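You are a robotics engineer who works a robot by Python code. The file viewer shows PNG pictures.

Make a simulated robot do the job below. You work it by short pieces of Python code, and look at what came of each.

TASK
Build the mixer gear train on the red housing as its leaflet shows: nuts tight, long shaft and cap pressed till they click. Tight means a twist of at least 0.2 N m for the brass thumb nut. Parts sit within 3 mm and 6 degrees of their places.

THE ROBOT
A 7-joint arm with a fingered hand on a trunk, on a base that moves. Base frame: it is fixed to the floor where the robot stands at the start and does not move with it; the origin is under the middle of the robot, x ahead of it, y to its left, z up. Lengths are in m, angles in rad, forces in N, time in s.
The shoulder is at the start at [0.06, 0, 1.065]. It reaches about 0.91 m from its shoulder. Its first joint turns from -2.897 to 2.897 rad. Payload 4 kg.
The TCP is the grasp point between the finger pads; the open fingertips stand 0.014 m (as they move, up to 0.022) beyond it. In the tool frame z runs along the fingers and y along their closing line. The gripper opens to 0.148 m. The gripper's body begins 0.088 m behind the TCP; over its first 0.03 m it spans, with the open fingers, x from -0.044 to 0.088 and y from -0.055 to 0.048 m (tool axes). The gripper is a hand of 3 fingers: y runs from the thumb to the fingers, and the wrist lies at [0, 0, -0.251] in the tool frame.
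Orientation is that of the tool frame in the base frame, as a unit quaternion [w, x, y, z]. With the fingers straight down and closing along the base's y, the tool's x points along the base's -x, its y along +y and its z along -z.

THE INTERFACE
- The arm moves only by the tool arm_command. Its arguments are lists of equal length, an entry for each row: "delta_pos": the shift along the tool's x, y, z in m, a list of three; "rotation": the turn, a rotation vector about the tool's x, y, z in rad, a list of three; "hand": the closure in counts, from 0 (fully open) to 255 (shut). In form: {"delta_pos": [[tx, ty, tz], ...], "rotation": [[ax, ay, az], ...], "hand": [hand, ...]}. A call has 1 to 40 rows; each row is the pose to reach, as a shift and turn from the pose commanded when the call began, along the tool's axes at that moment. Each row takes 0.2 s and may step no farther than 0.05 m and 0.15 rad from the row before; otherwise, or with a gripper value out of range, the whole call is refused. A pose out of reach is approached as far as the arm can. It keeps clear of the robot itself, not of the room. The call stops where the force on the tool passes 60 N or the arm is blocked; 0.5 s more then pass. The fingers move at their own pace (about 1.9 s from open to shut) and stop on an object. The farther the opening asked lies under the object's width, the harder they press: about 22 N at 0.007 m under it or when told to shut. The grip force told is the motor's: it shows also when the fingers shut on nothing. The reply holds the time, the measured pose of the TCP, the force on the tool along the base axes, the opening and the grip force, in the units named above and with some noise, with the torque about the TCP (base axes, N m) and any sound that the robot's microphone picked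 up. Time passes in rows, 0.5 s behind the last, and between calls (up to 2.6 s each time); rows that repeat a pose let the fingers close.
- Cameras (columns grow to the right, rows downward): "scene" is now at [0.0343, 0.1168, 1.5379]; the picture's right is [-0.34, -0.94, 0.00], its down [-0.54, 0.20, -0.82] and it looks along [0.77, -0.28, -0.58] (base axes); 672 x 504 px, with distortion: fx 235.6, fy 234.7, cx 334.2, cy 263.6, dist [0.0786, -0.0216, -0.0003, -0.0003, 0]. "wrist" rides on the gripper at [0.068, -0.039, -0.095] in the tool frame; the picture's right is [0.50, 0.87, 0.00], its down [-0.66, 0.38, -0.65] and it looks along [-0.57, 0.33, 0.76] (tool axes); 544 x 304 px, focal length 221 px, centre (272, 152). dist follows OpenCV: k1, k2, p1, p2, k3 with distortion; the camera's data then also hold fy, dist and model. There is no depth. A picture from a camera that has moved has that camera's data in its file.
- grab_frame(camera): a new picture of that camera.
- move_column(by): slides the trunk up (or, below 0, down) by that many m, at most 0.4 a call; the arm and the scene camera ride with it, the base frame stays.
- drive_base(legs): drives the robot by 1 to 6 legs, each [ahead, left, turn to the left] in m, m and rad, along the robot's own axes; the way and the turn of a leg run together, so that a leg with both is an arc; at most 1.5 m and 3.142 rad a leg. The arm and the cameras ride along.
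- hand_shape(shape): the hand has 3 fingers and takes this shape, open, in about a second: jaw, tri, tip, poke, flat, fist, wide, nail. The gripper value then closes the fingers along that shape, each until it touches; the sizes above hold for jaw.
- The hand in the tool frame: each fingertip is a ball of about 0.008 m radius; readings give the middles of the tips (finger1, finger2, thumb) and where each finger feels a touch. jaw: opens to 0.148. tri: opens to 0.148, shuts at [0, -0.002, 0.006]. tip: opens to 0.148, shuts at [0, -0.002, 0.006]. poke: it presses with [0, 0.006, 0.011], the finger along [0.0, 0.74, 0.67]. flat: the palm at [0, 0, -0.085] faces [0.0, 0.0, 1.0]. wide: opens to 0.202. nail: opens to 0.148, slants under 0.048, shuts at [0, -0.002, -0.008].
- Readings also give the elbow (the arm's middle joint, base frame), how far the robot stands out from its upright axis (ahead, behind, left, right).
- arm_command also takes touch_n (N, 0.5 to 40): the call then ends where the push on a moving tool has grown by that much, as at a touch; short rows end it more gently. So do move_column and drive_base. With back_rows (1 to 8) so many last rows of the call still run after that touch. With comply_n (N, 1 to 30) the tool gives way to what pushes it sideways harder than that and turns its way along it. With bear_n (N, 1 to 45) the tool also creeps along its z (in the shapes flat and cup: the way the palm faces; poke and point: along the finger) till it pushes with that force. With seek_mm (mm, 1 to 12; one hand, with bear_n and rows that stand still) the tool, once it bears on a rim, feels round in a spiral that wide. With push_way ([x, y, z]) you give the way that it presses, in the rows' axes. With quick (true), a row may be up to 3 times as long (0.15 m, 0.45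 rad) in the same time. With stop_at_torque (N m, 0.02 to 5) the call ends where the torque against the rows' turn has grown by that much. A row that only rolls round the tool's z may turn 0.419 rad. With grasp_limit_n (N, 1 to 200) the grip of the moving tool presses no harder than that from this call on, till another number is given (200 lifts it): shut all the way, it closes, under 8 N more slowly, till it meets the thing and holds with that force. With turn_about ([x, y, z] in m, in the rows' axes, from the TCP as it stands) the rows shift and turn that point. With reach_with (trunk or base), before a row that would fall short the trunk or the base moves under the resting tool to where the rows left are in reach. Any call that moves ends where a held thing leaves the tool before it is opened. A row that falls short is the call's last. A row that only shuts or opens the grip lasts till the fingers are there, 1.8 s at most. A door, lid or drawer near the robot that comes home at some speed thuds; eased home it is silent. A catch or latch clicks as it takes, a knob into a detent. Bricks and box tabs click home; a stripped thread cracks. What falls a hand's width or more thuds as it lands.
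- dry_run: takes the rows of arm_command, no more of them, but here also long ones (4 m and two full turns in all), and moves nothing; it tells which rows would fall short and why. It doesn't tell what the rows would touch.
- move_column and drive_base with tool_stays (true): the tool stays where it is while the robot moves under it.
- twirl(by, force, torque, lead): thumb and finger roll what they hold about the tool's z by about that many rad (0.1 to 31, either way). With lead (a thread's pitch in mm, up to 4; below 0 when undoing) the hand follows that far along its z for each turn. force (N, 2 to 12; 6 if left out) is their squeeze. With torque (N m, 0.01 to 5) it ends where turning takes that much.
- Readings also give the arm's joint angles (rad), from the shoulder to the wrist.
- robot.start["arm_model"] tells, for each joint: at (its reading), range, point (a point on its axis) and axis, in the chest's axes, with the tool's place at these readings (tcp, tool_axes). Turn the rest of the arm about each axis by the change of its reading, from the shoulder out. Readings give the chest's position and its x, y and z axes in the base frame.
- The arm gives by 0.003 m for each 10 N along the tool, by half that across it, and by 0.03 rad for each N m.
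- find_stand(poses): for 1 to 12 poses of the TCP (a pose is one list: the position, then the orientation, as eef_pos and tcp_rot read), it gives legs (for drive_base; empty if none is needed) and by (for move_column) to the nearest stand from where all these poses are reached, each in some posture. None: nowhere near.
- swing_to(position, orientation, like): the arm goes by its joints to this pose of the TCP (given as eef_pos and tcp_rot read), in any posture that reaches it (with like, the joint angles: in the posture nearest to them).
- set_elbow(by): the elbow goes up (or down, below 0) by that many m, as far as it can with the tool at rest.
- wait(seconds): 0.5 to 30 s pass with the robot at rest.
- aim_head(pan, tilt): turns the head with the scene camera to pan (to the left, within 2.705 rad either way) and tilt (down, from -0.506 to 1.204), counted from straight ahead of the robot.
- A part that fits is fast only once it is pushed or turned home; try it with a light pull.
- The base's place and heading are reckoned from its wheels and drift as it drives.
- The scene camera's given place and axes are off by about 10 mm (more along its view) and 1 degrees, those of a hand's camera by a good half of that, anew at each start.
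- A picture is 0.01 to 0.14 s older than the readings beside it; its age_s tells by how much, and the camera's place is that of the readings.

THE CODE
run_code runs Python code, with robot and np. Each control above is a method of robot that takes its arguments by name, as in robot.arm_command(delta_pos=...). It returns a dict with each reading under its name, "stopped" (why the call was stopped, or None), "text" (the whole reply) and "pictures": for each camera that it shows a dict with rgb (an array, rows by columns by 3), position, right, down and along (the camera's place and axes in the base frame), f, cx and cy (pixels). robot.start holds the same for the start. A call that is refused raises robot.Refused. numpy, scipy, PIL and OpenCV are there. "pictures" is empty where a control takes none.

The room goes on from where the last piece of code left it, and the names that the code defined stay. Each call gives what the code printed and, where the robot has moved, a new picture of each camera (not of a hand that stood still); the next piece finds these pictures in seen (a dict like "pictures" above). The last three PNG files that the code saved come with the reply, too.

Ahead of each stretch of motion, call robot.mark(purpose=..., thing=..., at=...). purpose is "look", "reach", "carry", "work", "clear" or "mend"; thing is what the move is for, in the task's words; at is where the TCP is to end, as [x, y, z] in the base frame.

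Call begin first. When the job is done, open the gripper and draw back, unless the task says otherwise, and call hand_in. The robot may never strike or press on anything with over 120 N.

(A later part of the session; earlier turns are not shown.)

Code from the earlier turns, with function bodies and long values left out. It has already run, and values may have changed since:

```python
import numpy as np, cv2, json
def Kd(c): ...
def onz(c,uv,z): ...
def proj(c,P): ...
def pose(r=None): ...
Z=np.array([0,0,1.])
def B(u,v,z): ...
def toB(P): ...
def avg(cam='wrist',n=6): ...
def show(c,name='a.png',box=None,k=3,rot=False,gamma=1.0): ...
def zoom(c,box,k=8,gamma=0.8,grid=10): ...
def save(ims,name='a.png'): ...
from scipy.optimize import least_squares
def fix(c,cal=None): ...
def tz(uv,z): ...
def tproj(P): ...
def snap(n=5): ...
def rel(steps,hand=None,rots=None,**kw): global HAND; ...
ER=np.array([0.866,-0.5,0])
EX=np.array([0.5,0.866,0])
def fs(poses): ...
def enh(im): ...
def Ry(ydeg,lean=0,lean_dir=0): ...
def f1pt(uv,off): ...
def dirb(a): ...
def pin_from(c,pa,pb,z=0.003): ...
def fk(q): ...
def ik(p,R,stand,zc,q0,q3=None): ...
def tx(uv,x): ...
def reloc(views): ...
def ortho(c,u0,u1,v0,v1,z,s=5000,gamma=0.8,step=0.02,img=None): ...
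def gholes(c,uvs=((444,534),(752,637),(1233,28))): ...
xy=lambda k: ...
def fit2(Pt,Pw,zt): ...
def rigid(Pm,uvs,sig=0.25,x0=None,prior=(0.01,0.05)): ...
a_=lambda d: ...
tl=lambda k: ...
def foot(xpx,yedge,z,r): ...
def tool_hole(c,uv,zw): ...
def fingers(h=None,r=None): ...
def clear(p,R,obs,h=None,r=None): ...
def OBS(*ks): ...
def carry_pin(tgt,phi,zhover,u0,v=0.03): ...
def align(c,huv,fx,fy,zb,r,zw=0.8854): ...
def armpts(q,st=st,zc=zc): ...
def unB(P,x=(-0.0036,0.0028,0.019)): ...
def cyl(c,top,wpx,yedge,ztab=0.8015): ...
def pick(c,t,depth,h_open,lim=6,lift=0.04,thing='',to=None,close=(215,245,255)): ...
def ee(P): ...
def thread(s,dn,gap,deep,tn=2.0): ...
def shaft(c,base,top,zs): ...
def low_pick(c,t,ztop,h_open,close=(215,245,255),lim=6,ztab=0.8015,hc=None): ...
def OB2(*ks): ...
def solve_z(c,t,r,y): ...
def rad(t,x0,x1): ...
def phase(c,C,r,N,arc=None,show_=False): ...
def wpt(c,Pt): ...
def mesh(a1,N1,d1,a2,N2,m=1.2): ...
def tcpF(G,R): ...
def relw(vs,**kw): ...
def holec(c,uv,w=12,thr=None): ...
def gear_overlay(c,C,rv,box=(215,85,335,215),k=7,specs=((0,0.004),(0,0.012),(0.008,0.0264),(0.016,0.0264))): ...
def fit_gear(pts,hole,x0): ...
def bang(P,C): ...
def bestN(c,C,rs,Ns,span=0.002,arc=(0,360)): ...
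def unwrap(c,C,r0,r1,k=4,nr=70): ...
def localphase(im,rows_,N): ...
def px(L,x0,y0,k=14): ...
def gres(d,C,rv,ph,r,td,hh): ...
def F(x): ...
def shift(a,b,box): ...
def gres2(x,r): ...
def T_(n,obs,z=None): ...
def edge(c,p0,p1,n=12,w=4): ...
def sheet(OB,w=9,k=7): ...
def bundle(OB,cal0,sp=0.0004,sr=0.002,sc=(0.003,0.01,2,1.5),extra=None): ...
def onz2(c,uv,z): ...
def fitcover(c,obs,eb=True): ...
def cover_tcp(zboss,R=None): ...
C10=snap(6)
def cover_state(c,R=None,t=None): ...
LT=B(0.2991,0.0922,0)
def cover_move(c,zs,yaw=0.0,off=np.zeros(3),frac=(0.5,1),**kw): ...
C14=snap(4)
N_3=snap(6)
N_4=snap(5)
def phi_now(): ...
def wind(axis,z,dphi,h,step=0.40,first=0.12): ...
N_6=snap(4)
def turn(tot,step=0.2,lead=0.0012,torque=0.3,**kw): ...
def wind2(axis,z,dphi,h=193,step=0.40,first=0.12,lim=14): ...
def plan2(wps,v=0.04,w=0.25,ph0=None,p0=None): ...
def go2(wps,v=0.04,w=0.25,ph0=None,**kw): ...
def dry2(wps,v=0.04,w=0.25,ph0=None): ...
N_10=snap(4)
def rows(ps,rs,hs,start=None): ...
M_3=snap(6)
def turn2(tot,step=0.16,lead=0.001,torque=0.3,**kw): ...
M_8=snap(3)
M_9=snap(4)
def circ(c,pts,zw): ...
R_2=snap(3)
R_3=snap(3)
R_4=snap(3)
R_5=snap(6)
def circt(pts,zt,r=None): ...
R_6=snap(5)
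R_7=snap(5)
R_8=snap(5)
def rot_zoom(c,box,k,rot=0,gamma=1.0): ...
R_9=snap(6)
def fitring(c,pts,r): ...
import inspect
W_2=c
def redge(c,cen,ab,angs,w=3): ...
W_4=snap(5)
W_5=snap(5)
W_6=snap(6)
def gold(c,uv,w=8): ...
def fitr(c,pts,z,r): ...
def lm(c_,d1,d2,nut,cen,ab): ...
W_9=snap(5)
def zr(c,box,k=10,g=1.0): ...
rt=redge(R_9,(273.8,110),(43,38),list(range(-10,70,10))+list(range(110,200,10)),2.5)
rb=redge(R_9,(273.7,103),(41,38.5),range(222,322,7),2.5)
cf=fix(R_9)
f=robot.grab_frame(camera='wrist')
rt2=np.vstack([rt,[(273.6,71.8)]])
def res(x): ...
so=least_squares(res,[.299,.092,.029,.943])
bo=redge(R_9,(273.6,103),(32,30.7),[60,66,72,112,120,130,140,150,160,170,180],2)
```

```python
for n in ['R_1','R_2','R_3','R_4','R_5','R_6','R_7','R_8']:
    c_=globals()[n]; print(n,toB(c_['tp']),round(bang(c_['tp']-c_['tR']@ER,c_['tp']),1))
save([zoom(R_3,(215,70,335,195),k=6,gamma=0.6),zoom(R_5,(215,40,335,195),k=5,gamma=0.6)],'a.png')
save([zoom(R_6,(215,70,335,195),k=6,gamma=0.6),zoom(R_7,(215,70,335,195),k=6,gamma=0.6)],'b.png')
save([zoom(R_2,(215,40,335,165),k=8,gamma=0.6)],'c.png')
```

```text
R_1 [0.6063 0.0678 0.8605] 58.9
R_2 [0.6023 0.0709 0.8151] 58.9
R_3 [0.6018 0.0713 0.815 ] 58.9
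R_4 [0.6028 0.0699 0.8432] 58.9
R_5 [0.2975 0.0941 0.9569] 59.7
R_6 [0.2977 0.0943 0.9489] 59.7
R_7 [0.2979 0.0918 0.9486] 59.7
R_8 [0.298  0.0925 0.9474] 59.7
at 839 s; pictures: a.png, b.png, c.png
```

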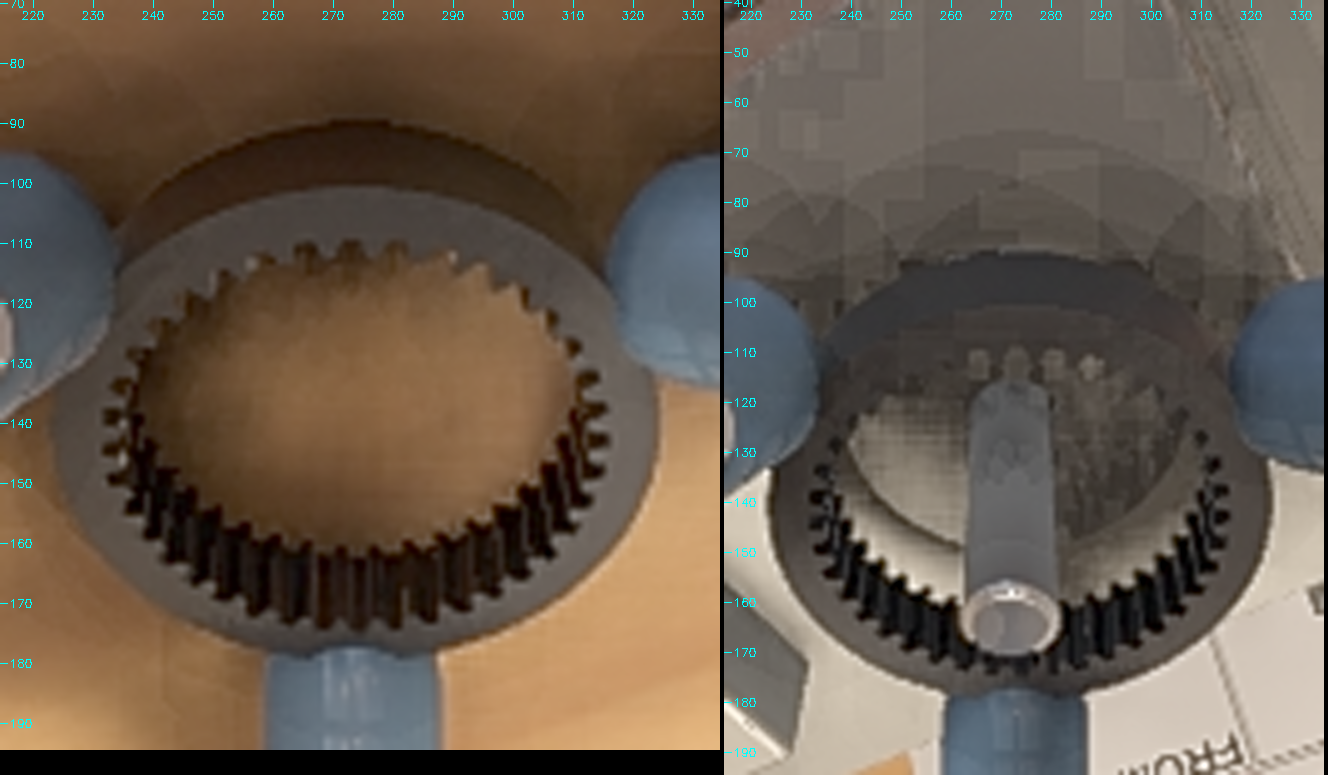

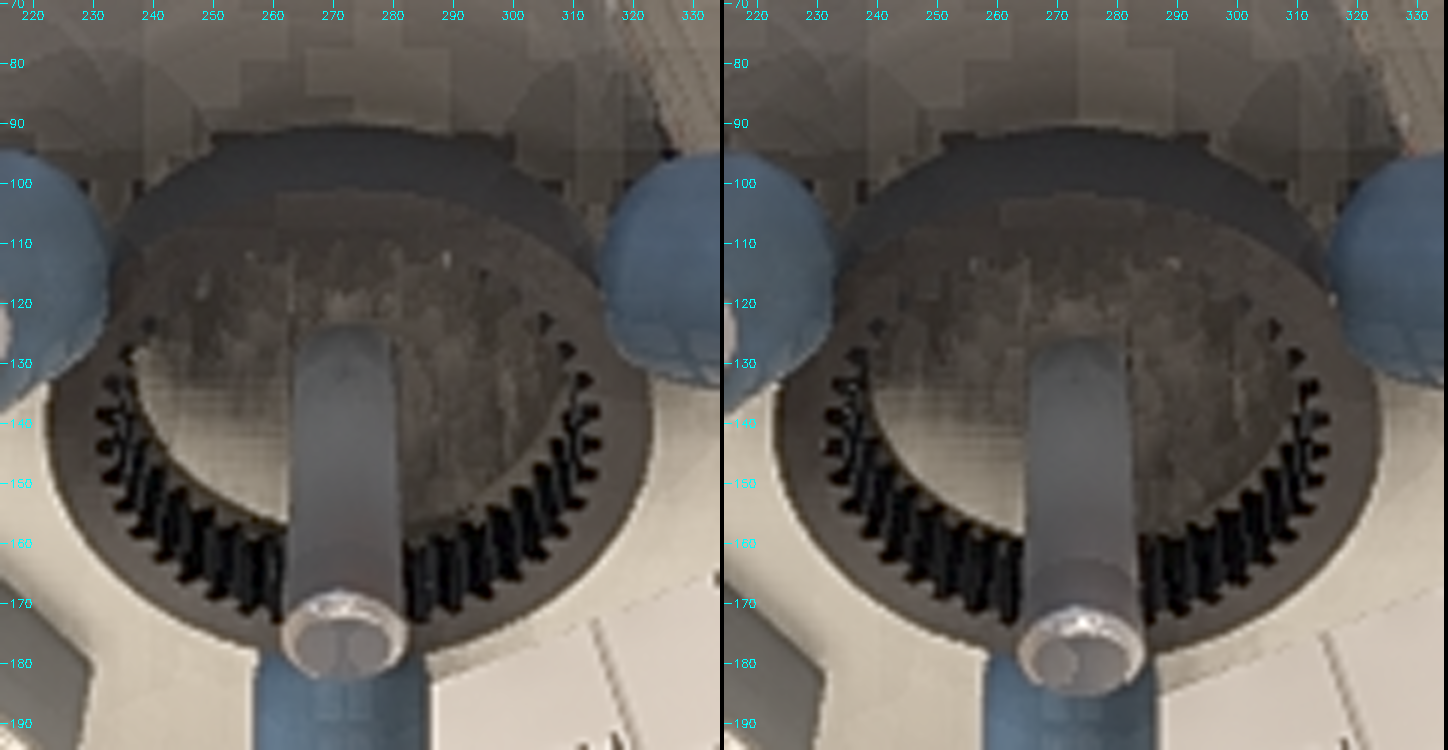

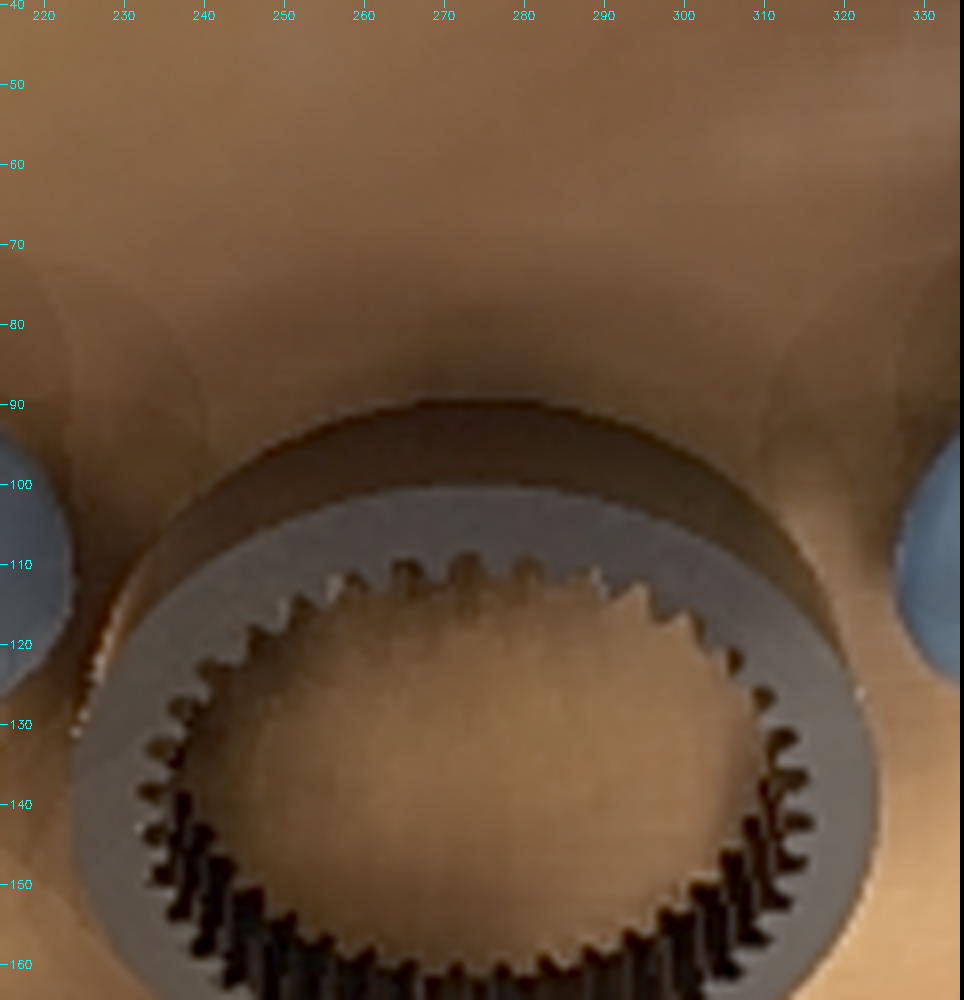

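```python
for n in ['R_3','R_5','R_6','R_7','R_8','R_9']:
    c_=globals()[n]; print(n,c_['w'],np.round(c_['tips'],4).tolist(),np.round(c_['tR'][:,2],4))
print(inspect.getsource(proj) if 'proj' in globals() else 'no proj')
ims=[]
for n in ['C%d'%i for i in range(8,15)]+['N_%d'%i for i in range(1,11)]+['M_%d'%i for i in range(1,11)]+['R_1','R_4']:
    c_=globals()[n]; cf_=fix(c_); uv=proj(cf_,LT+Z*0.935); 
    print(n,toB(c_['tp']),round(bang(c_['tp']-c_['tR']@ER,c_['tp']),1),np.round(uv,0))
```

```text
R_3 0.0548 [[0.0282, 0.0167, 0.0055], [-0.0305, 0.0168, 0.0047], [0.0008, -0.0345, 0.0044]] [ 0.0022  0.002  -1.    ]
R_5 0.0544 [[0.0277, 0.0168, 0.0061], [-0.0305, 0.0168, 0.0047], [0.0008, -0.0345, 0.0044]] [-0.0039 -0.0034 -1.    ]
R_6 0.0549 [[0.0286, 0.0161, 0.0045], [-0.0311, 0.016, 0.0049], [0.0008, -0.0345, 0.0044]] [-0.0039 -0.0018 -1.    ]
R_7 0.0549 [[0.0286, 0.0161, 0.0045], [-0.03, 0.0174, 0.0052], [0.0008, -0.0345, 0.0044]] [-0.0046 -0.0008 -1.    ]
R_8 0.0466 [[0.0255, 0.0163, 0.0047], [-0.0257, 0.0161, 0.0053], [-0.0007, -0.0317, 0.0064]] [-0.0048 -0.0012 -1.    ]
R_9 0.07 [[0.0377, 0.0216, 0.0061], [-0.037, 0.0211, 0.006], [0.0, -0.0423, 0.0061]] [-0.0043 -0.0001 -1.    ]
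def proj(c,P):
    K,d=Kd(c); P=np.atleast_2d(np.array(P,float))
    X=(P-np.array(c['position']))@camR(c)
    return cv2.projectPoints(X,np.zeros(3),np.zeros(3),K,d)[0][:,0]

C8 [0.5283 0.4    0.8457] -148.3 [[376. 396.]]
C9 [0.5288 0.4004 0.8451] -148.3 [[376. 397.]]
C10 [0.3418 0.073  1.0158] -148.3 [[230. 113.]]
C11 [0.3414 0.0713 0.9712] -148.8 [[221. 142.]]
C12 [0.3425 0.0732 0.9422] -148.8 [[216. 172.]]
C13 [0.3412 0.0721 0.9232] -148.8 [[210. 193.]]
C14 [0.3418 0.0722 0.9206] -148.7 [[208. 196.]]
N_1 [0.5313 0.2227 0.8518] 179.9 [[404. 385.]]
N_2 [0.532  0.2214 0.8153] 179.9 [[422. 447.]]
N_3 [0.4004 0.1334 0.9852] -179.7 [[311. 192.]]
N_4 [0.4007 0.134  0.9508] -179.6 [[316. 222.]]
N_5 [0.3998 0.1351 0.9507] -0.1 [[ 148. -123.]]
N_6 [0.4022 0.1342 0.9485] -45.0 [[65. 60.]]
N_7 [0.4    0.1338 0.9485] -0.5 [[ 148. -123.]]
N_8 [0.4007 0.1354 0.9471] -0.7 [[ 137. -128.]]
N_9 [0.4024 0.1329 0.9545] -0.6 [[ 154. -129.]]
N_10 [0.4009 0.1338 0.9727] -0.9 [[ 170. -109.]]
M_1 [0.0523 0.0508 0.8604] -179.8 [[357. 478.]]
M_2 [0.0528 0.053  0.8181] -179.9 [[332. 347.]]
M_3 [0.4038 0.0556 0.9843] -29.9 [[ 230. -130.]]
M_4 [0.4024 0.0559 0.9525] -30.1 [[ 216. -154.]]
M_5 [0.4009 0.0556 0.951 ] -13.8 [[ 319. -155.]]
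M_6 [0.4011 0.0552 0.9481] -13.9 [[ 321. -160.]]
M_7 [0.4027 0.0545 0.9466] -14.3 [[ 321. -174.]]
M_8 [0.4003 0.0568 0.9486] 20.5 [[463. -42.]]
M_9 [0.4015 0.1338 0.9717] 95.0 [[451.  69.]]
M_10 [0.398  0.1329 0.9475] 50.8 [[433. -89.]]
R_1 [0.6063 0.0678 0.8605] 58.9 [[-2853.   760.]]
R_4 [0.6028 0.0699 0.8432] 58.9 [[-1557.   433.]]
at 839 s; pictures: none, as the robot has not moved
```

```python
save([zoom(N_3,(265,155,355,265),k=8,gamma=0.8),zoom(N_4,(265,180,355,290),k=8,gamma=0.8)],'a.png')
save([zoom(M_9,(400,20,520,130),k=7,gamma=0.8),zoom(N_6,(0,0,120,120),k=7,gamma=0.8)],'b.png')
save([zoom(C14,(150,150,270,260),k=7,gamma=0.8),zoom(C10,(180,70,290,170),k=7,gamma=0.8)],'c.png')
```

```text
at 839 s; pictures: a.png, b.png, c.png
```

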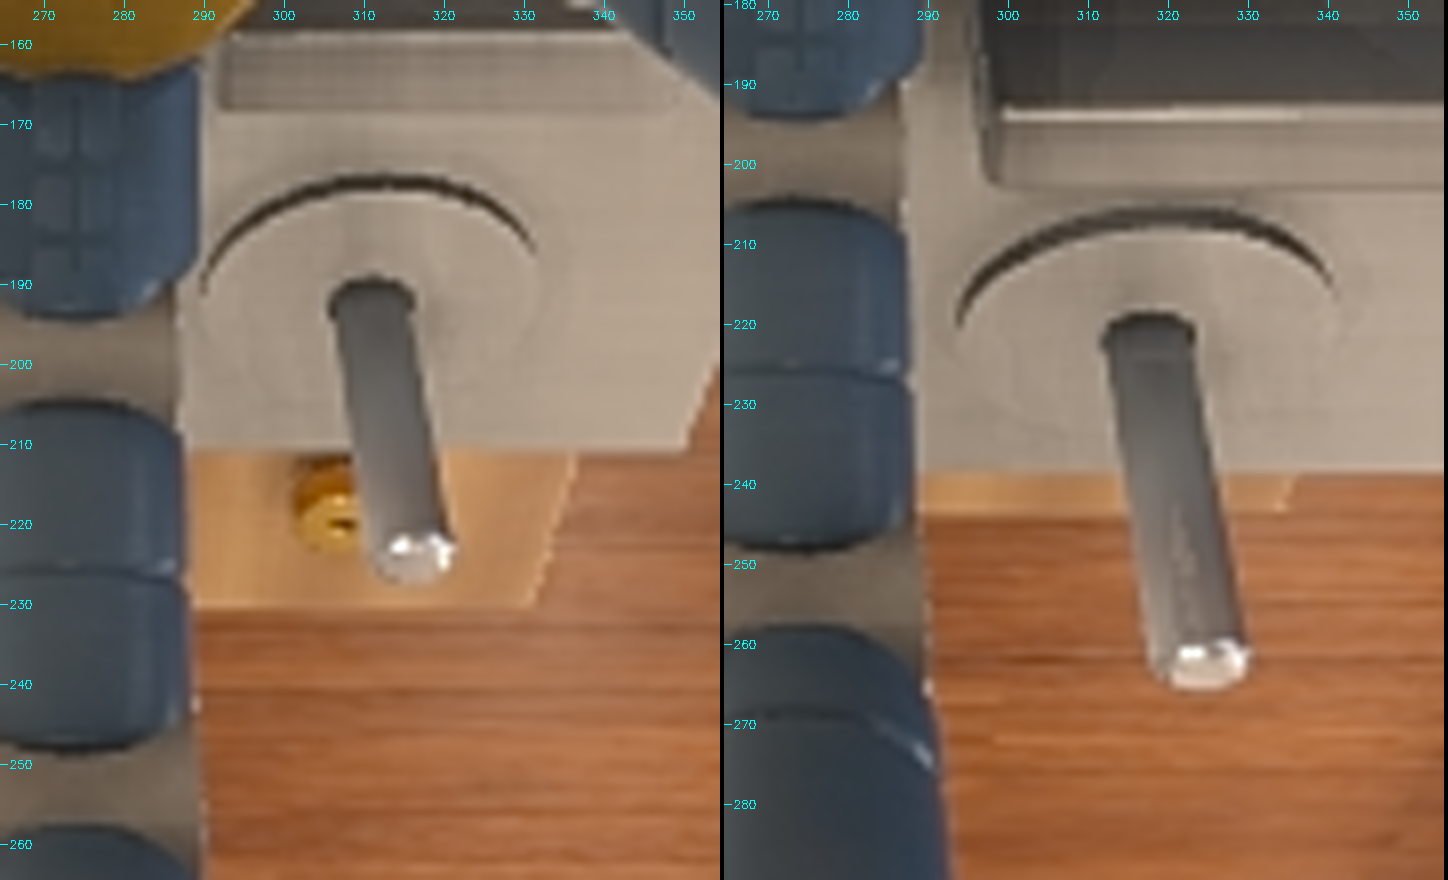

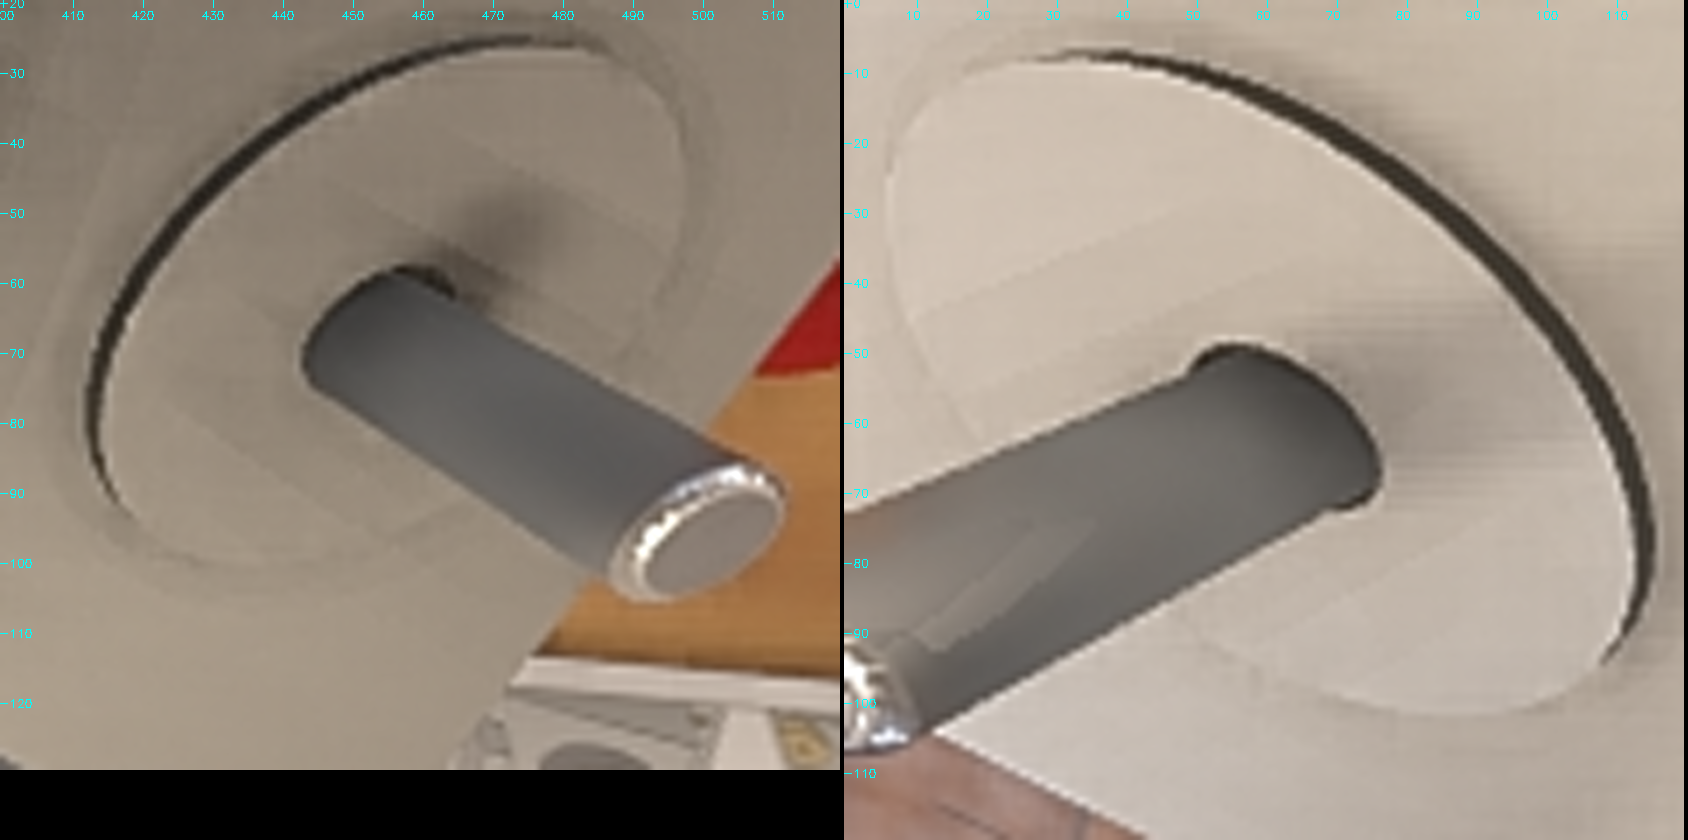

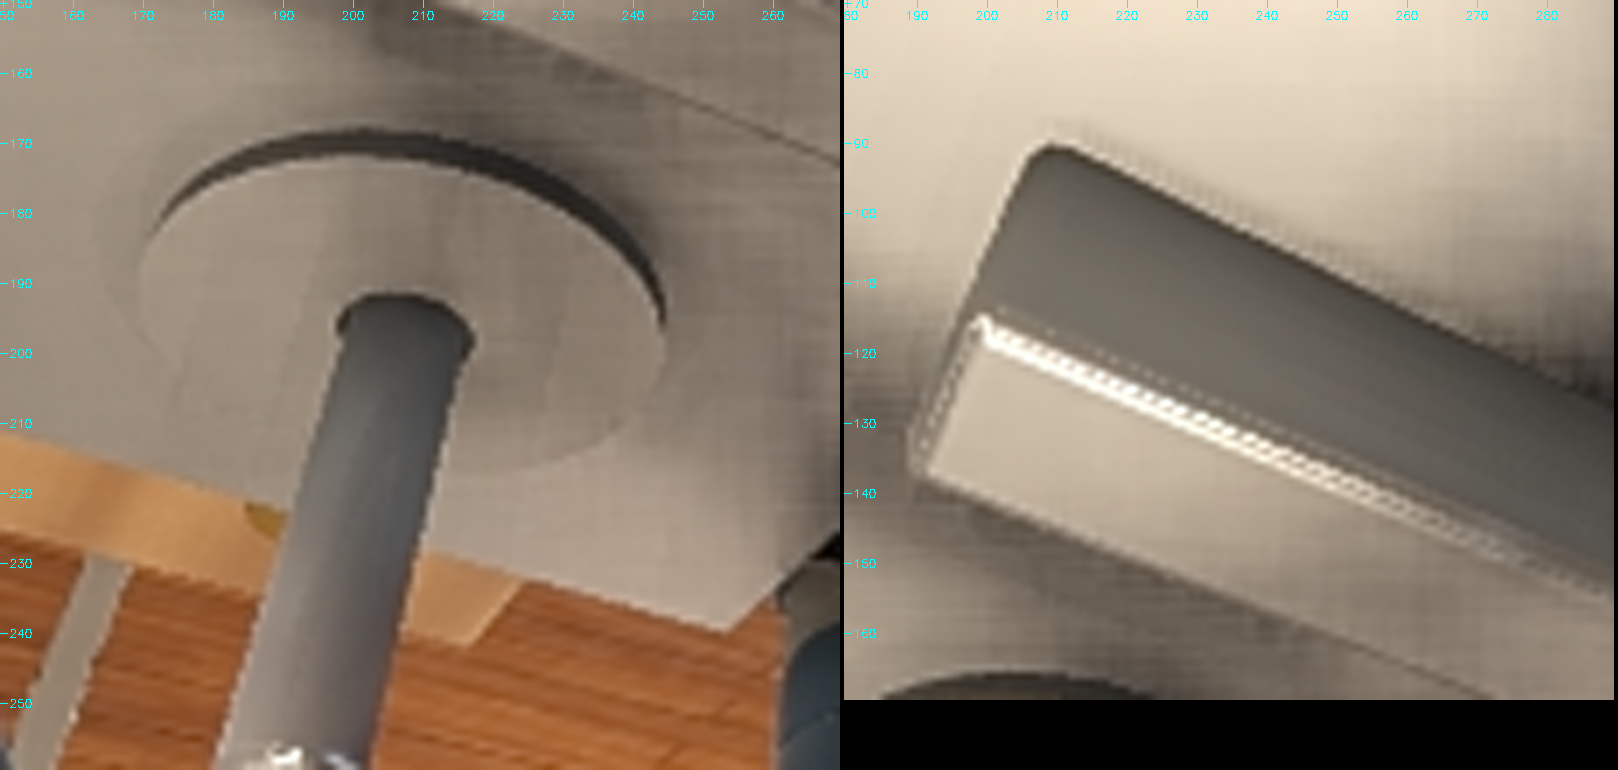

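```python
def fitc(c,pts,z):
    P=np.array([toB(onz(fix(c),p,z))[:2] for p in pts]);so=least_squares(lambda x:np.linalg.norm(P-x[:2],axis=1)-x[2],[*P.mean(0),.02]);return np.round(so.x,4),np.round(so.fun*1e3,1)
bC=px([(160,228),(200,190),(280,162),(360,156),(440,165),(520,190),(600,245),(650,305),(663,345),(650,400),(600,440),(540,466),(470,476),(137,280),(148,330)],150,150,7)
hC=px([(336,325),(350,302),(395,291),(440,302),(468,325),(473,345),(464,363)],150,150,7)
bM=px([(120,500),(100,420),(120,335),(180,230),(280,135),(400,68),(500,48),(600,52),(660,95),(688,170),(680,260),(640,340),(460,515),(380,553),(260,570),(170,552)],400,20,7)
hM=px([(315,385),(301,355),(320,312),(360,277),(405,263),(440,272),(456,295)],400,20,7)
bN=px([(X-844,Y) for X,Y in[(1030,62),(1100,62),(1200,85),(1300,132),(1400,200),(1500,298),(1580,410),(1625,520),(1630,600),(1600,665),(1540,703),(1450,715),(1340,695),(1220,640),(980,435),(915,335),(886,220),(910,120),(960,78)]],0,0,7)
hN=px([(X-844,Y) for X,Y in[(1190,372),(1205,350),(1240,342),(1290,355),(1345,398),(1378,450),(1380,485),(1360,507),(1335,510)]],0,0,7)
for z in (0.933,0.9345):
  for n,c_,b,h in(('C14',C14,bC,hC),('M9',M_9,bM,hM),('N6',N_6,bN,hN)):
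    print(z,n,fitc(c_,b,z),fitc(c_,h,z)[0])
tM=px([(645,570),(680,522),(740,492),(778,505),(770,545),(720,585),(670,597)],400,20,7)
for z in(0.970,0.9722,0.974): print(z,fitc(M_9,tM,z)[0], toB(onz(fix(N_3),(316.3,224.8),z)),toB(onz(fix(N_4),(324.2,263.3),z)))
print(toB(onz(fix(N_3),(311,192.6),0.9345)),toB(onz(fix(N_4),(317.6,221.6),0.9345)))
```

```text
0.933 C14 (array([0.2953, 0.0918, 0.0225]), array([-0.2,  0.1,  0.1,  0.1,  0.2,  0.1, -0.5, -0.2,  0.1,  0.4, -0.1,  0.1,  0. , -0. , -0.1])) [0.2952 0.0918 0.006 ]
0.933 M9 (array([0.2963, 0.0918, 0.0227]), array([-0.7, -0.3, -0.1,  0.5,  0.6,  0.4, -0.2, -0.1, -0.4, -0.5, -0.1, -0. ,  0.8,  0.7, -0.3, -0.3])) [0.297  0.0912 0.0057]
0.933 N6 (array([0.2975, 0.0889, 0.0222]), array([ 0.1,  0.1,  0.1,  0. , -0.1, -0.4, -0.4, -0.1,  0.3,  0.4,  0.3,  0.1, -0. , -0.5, -0.3,  0. ,  0. ,  0.2,  0.2])) [0.2976 0.0892 0.0058]
0.9345 C14 (array([0.2973, 0.0923, 0.0221]), array([-0.2,  0.1,  0.1,  0.1,  0.2,  0.1, -0.5, -0.2,  0.1,  0.4, -0.1,  0.1,  0. , -0. , -0.1])) [0.2973 0.0922 0.0059]
0.9345 M9 (array([0.2976, 0.0913, 0.0224]), array([-0.6, -0.3, -0.1,  0.5,  0.6,  0.4, -0.2, -0.1, -0.4, -0.5, -0.1, -0. ,  0.8,  0.7, -0.3, -0.3])) [0.2983 0.0908 0.0057]
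0.9345 N6 (array([0.2981, 0.0903, 0.0219]), array([ 0.1,  0.1,  0.1,  0. , -0.1, -0.4, -0.4, -0.1,  0.3,  0.4,  0.3,  0.1, -0. , -0.5, -0.3,  0. ,  0. ,  0.2,  0.2])) [0.2982 0.0905 0.0057]
0.97 [0.2959 0.0923 0.0039] [0.2942 0.0913 0.97  ] [0.2936 0.0902 0.97  ]
0.9722 [0.2985 0.0915 0.0038] [0.2979 0.0922 0.9722] [0.2989 0.0916 0.9722]
0.974 [0.3007 0.0907 0.0038] [0.3009 0.0929 0.974 ] [0.3034 0.0926 0.974 ]
[0.2973 0.0921 0.9345] [0.2982 0.091  0.9345]
at 839 s; pictures: none, as the robot has not moved
```

```python
eb=redge(W_9,(274.7,125),(55,46.6),range(232,312,6),2.0)
er=redge(W_9,(274.7,117),(46,42.8),range(240,303,6),1.8)
def fitt(p_,z_,r):
    P=np.array([tz(uv,z_) for uv in p_]);so=least_squares(lambda x:np.linalg.norm(P[:,:2]-x,axis=1)-r,[0,0]);return ee(np.r_[so.x,z_]),np.round(so.fun*1e3,1)
print('wheel bottom',fitt(eb,0.0170,0.0336))
for zc in (0.9305,0.9315,0.9325): print('ring',zc,fitt(er,0.9609-zc,0.0286))
for e_,z_ in((-0.01955,0.013),(-0.02125,0.013),(-0.022,0.013),(-0.02235,0.013)): print(e_,tproj(ER*e_+np.array([0,0,z_])))
# ring on the bench, in hand
rt3=redge(R_3,(273.4,139.5),(51,39),list(range(0,65,10))+list(range(120,181,10))+list(range(235,310,10)),2.5)
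rb3=redge(R_3,(273.4,128),(47,38.5),range(235,310,8),2.5)
def res(x):
    f=lambda pts,z:[np.linalg.norm(tz(p,z)[:2]-x[:2])-x[2] for p in pts]
    return np.r_[f(rt3,x[3]),f(rb3,0.0145)]*1e3
so=least_squares(res,[0,0,.029,.002]);print('R3',np.round(so.x,4),np.abs(so.fun).max())
save([zoom(R_8,(228,125,320,180),k=16,gamma=0.45)],'a.png')
```

```text
wheel bottom ('ER 0.47 EX -0.42 z 17.00', array([ 0.2,  0.5, -0.2, -0.2, -0.2, -0.1, -0.2, -0.2, -0.1,  0. ,  0. ,  0.1,  0.1,  0.2]))
ring 0.9305 ('ER 2.24 EX -0.65 z 30.40', array([-0. , -0.1,  0. ,  0. , -0.2, -0. , -0. ,  0.1,  0.3,  0.5, -0.7]))
ring 0.9315 ('ER 2.63 EX -0.66 z 29.40', array([-0.1, -0.1,  0. ,  0.1, -0.1,  0. , -0. ,  0.1,  0.3,  0.5, -0.7]))
ring 0.9325 ('ER 3.01 EX -0.68 z 28.40', array([-0.1, -0.1,  0.1,  0.1, -0.1,  0. , -0. ,  0.1,  0.3,  0.5, -0.7]))
-0.01955 [[273.8132 157.8643]]
-0.02125 [[273.7663 159.7076]]
-0.022 [[273.7458 160.5121]]
-0.02235 [[273.7363 160.8857]]
R3 [-0.0009 -0.0002  0.0293  0.0025] 1.150973223998642
at 839 s; pictures: a.png
```

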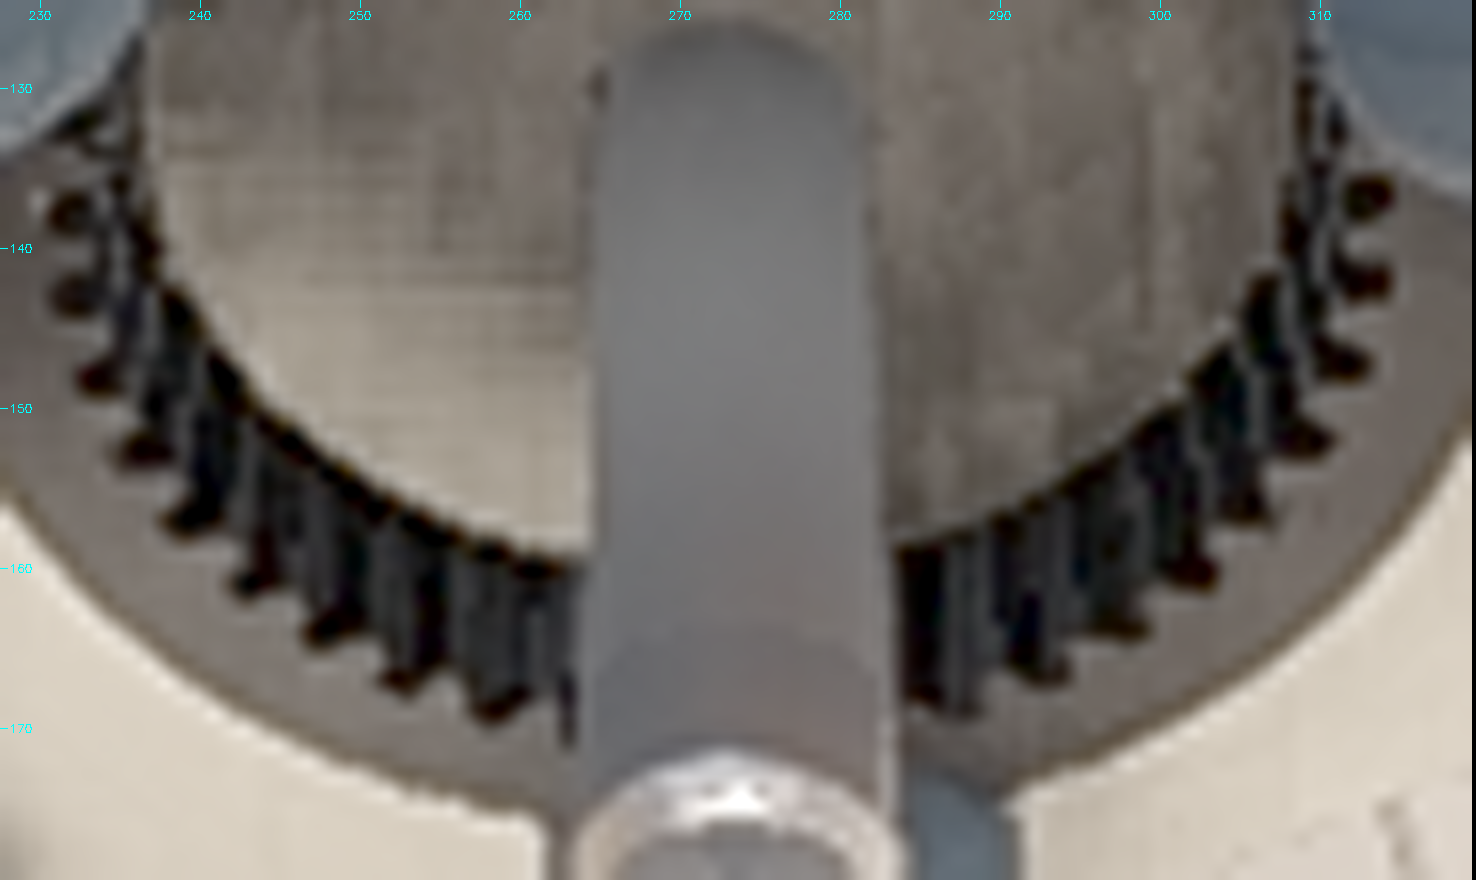

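```python
robot.mark(purpose='work',thing='red wheel',at=[float(x) for x in LT+Z*0.949])
e_=ER*1.0+EX*-0.15
st=[e_*k for k in (0.0006,0.0012,0.0016,0.0018,0.0018,0.0016,0.0012,0.001)]
ro=[[0,0,a] for a in (0.03,0.07,0.04,-0.02,-0.06,-0.03,0,0)]
z0=pose()[0][2]; rel(st,rots=ro,bear_n=3.0); print(z0-pose()[0][2],toB(pose()[0]),phi_now())
W_10=snap(5)
show(W_10,'a.png',k=2); save(zoom(W_10,(205,60,345,200),k=7,gamma=0.6),'b.png')
```

```text
t 840.5 pos [0.64, -0.3528, 0.9583] F [0.0, 0.5, -1.4] T [-0.03, -0.01, 0.0] w 0.0626 gf 9.9 stop None
   | touch: [[0.029, 0.0154, 0.0056], [-0.0295, 0.0164, 0.0065], [-0.0006, -0.0331, 0.0046]]
   | joints allow a turn about the tool's z of: [1.047, -5.76]
0.0025999999999999357 [0.2985 0.0916 0.9583] 61.37451800808777
at 841 s; pictures: scene, wrist, a.png, b.png
```

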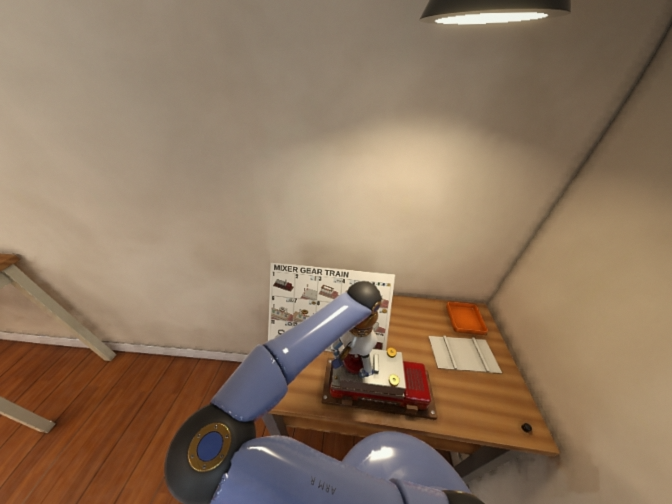

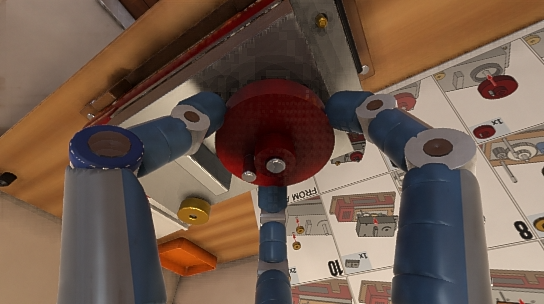

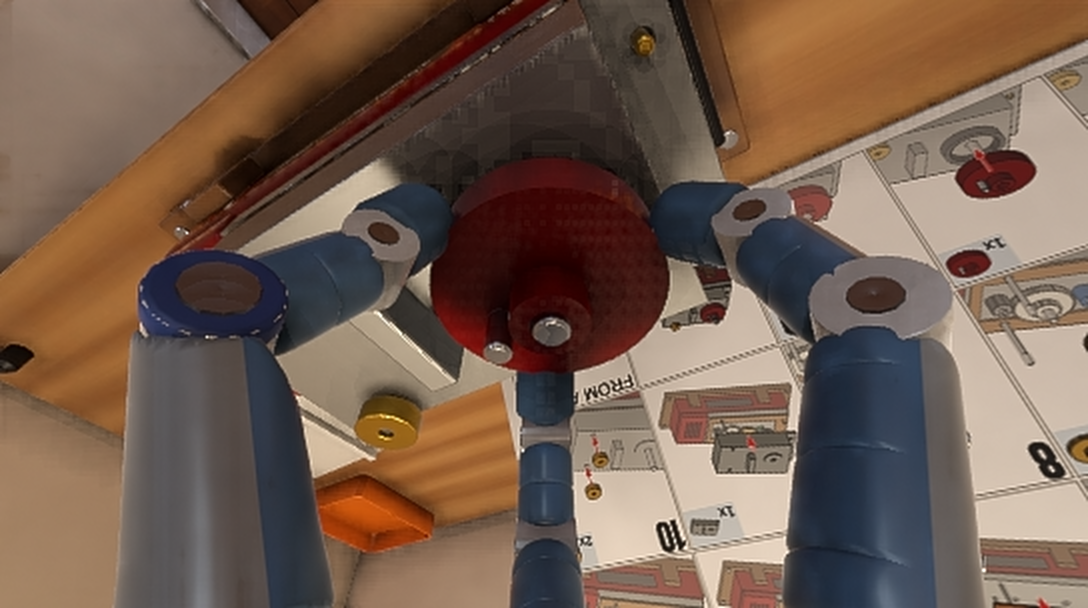

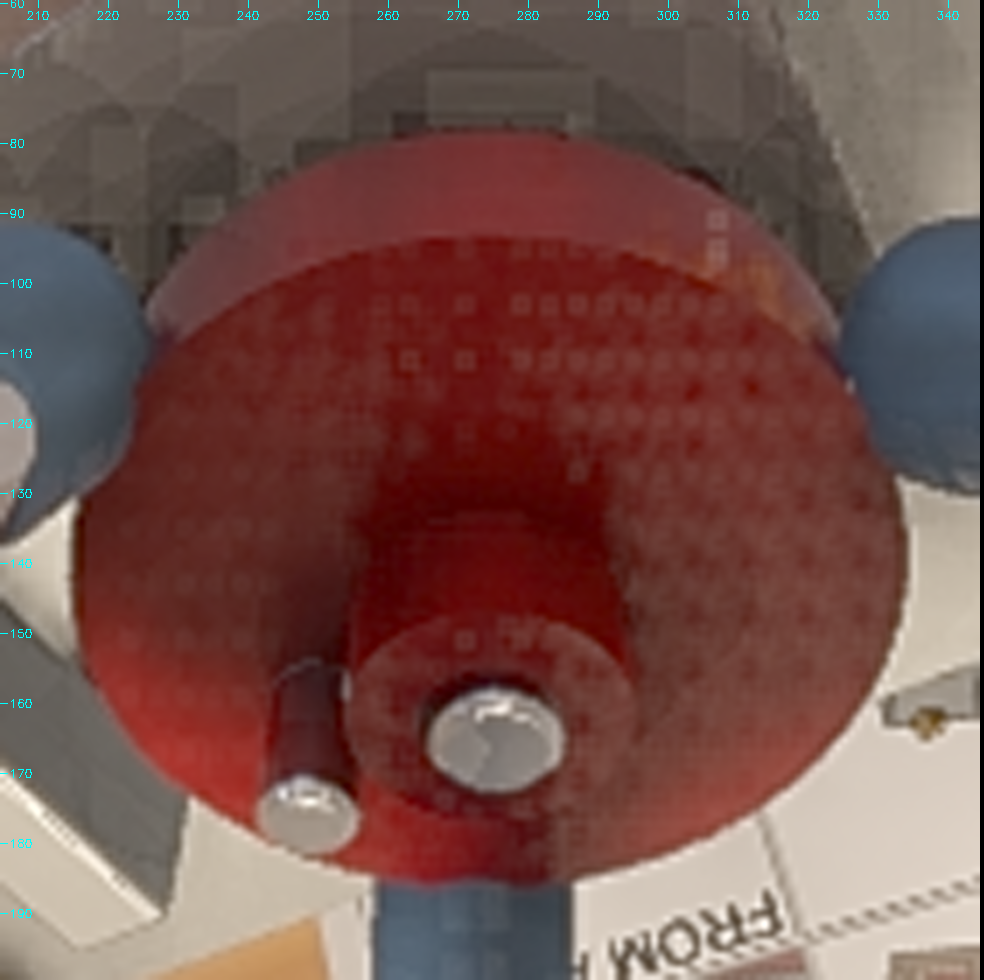

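```python
dn=W_10['tR'].T@(-Z)
z0=pose()[0][2]; rel([dn*d for d in (0.002,0.005,0.0075,0.0095,0.011,0.0125)],touch_n=5.0); print(z0-pose()[0][2],toB(pose()[0]),phi_now())
W_11=snap(5)
show(W_11,'a.png',k=2); save(zoom(W_11,(205,60,345,200),k=7,gamma=0.6),'b.png')
```

```text
t 842.3 pos [0.6402, -0.3526, 0.9489] F [-0.2, 0.2, -1.0] T [0.0, 0.0, -0.01] w 0.0626 gf 9.7 stop stopped in row 6: the force on the tool changed by as much as was asked; the commanded pose now lies on the row's line, as far along as the tool got
   | touch: [[0.0294, 0.0162, 0.0063], [-0.0291, 0.0159, 0.0057], [-0.0005, -0.0329, 0.0048]]
   | joints allow a turn about the tool's z of: [1.047, -5.76]
   | stopped in row 6: the force on the tool changed by as much as was asked; the commanded pose now lies on the row's line, as far along as the tool got
0.009400000000000075 [0.2986 0.0918 0.9489] 61.37451800808777
at 842 s; pictures: scene, wrist, a.png, b.png
```

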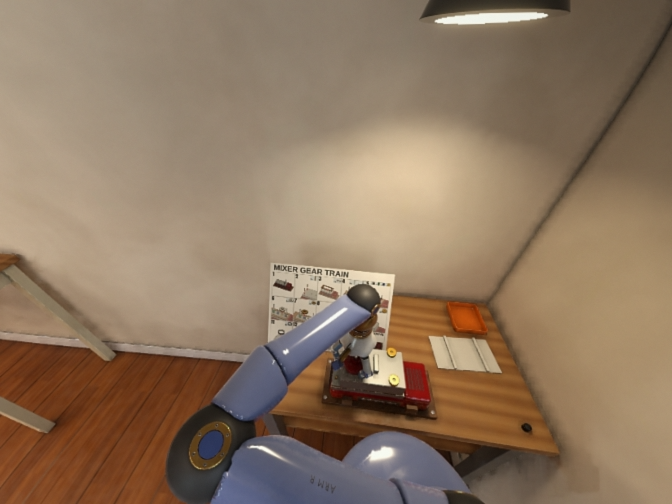

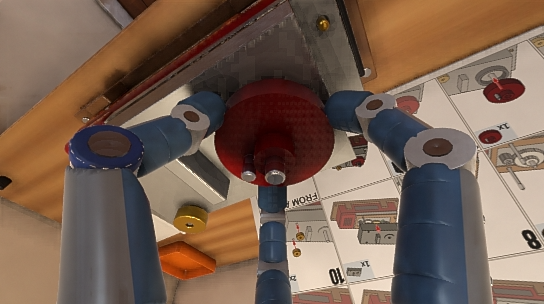

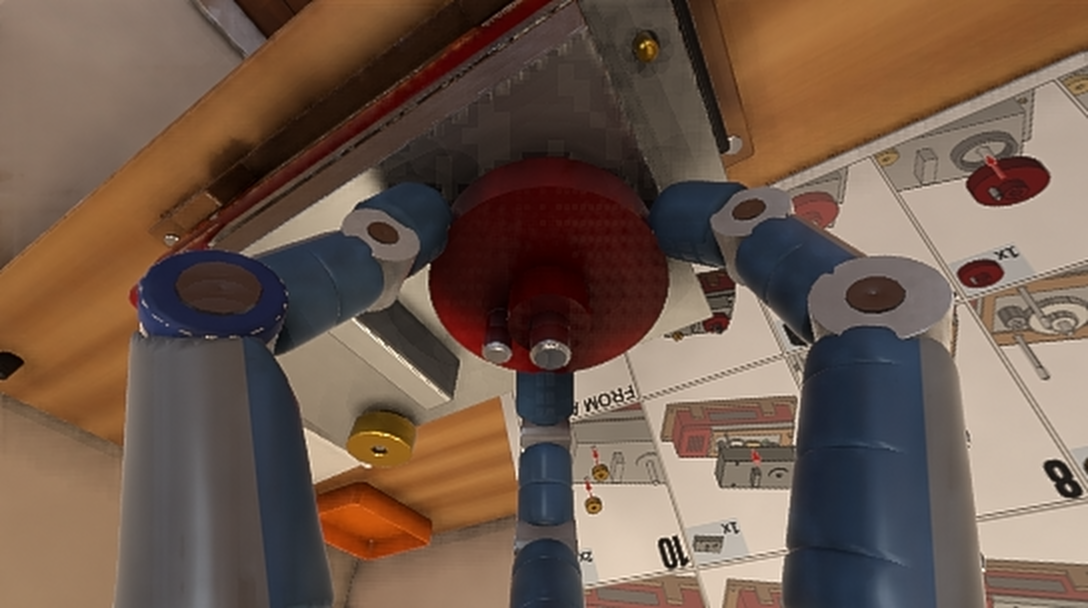

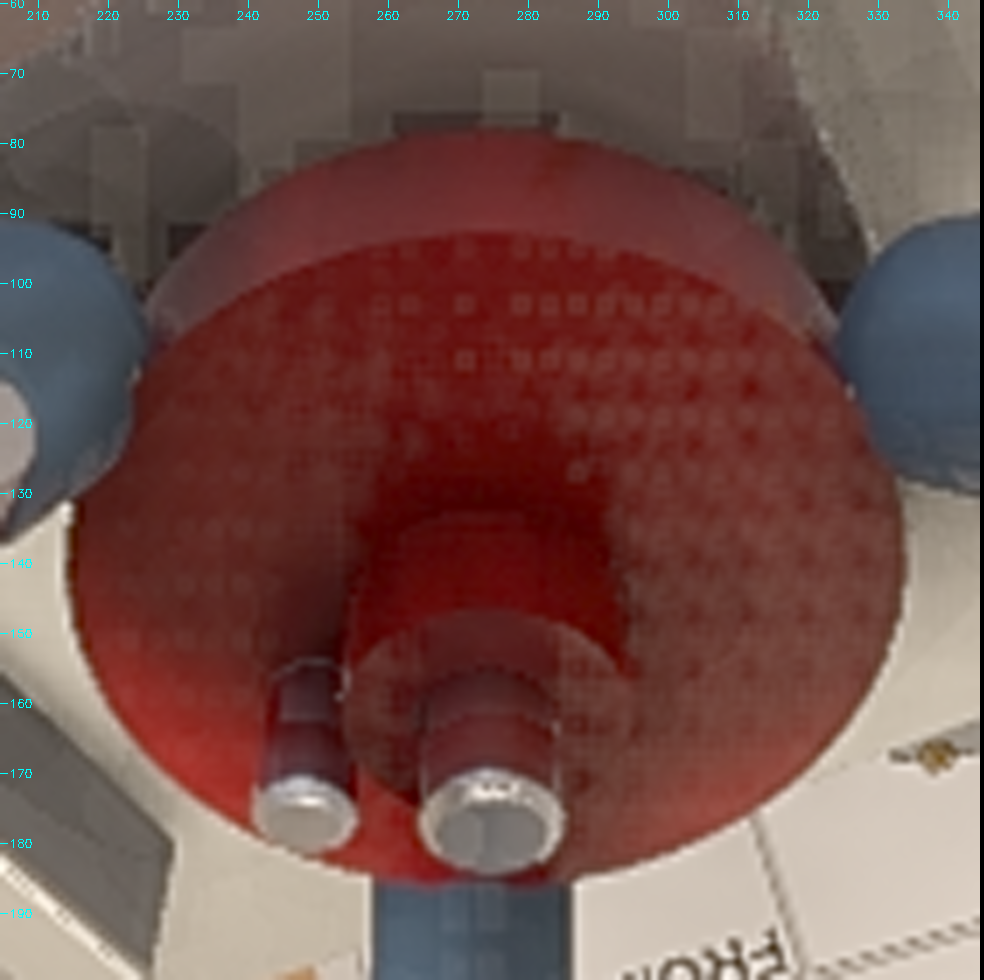

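```python
cf=fix(W_11); hb=onz(cf,(274.0,161.6),0.9489+0.0125); pn=onz(cf,(248.2,176.6),0.9489+0.0155); print('pin angle',bang(pn,hb),np.linalg.norm((pn-hb)[:2]))
s=avg('scene',6)
save([zoom(W_6,(8,145,48,180),k=12,gamma=0.6),zoom(R_9,(4,158,44,193),k=12,gamma=0.6),zoom(s,(508,410,548,445),k=12,gamma=0.6)],'a.png')
for n in ['R_1','R_2','R_4','N_5','N_10','M_3','M_5','M_8','M_9','M_10']:
    c_=globals()[n]; print(n,np.round(proj(fix(c_),B(0.78,0.045,0.81)),0))
```

```text
pin angle 2.956444649786501 0.01618213306221574
R_1 [[104. 169.]]
R_2 [[ 64. 208.]]
R_4 [[ 88. 182.]]
N_5 [[230. 237.]]
N_10 [[234. 230.]]
M_3 [[354. 215.]]
M_5 [[308. 238.]]
M_8 [[202. 233.]]
M_9 [[-215. -119.]]
M_10 [[ 45. 174.]]
at 842 s; pictures: a.png
```

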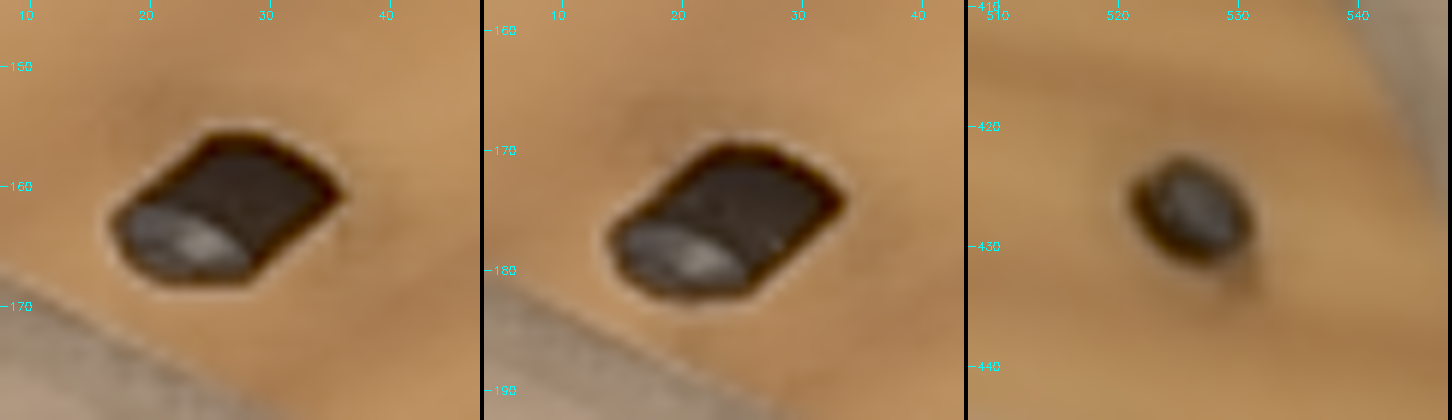

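```python
save([zoom(R_2,(35,185,95,235),k=9,gamma=0.6),zoom(R_4,(60,160,120,210),k=9,gamma=0.6),zoom(M_3,(335,197,375,237),k=11,gamma=0.6)],'a.png')
save([zoom(M_8,(182,213,222,253),k=11,gamma=0.6),zoom(N_10,(214,210,254,250),k=11,gamma=0.6),np.ascontiguousarray(zoom(W_2,(290,255,335,300),k=11,gamma=0.6,grid=0)[::-1,::-1])],'b.png')
```

```text
at 842 s; pictures: a.png, b.png
```

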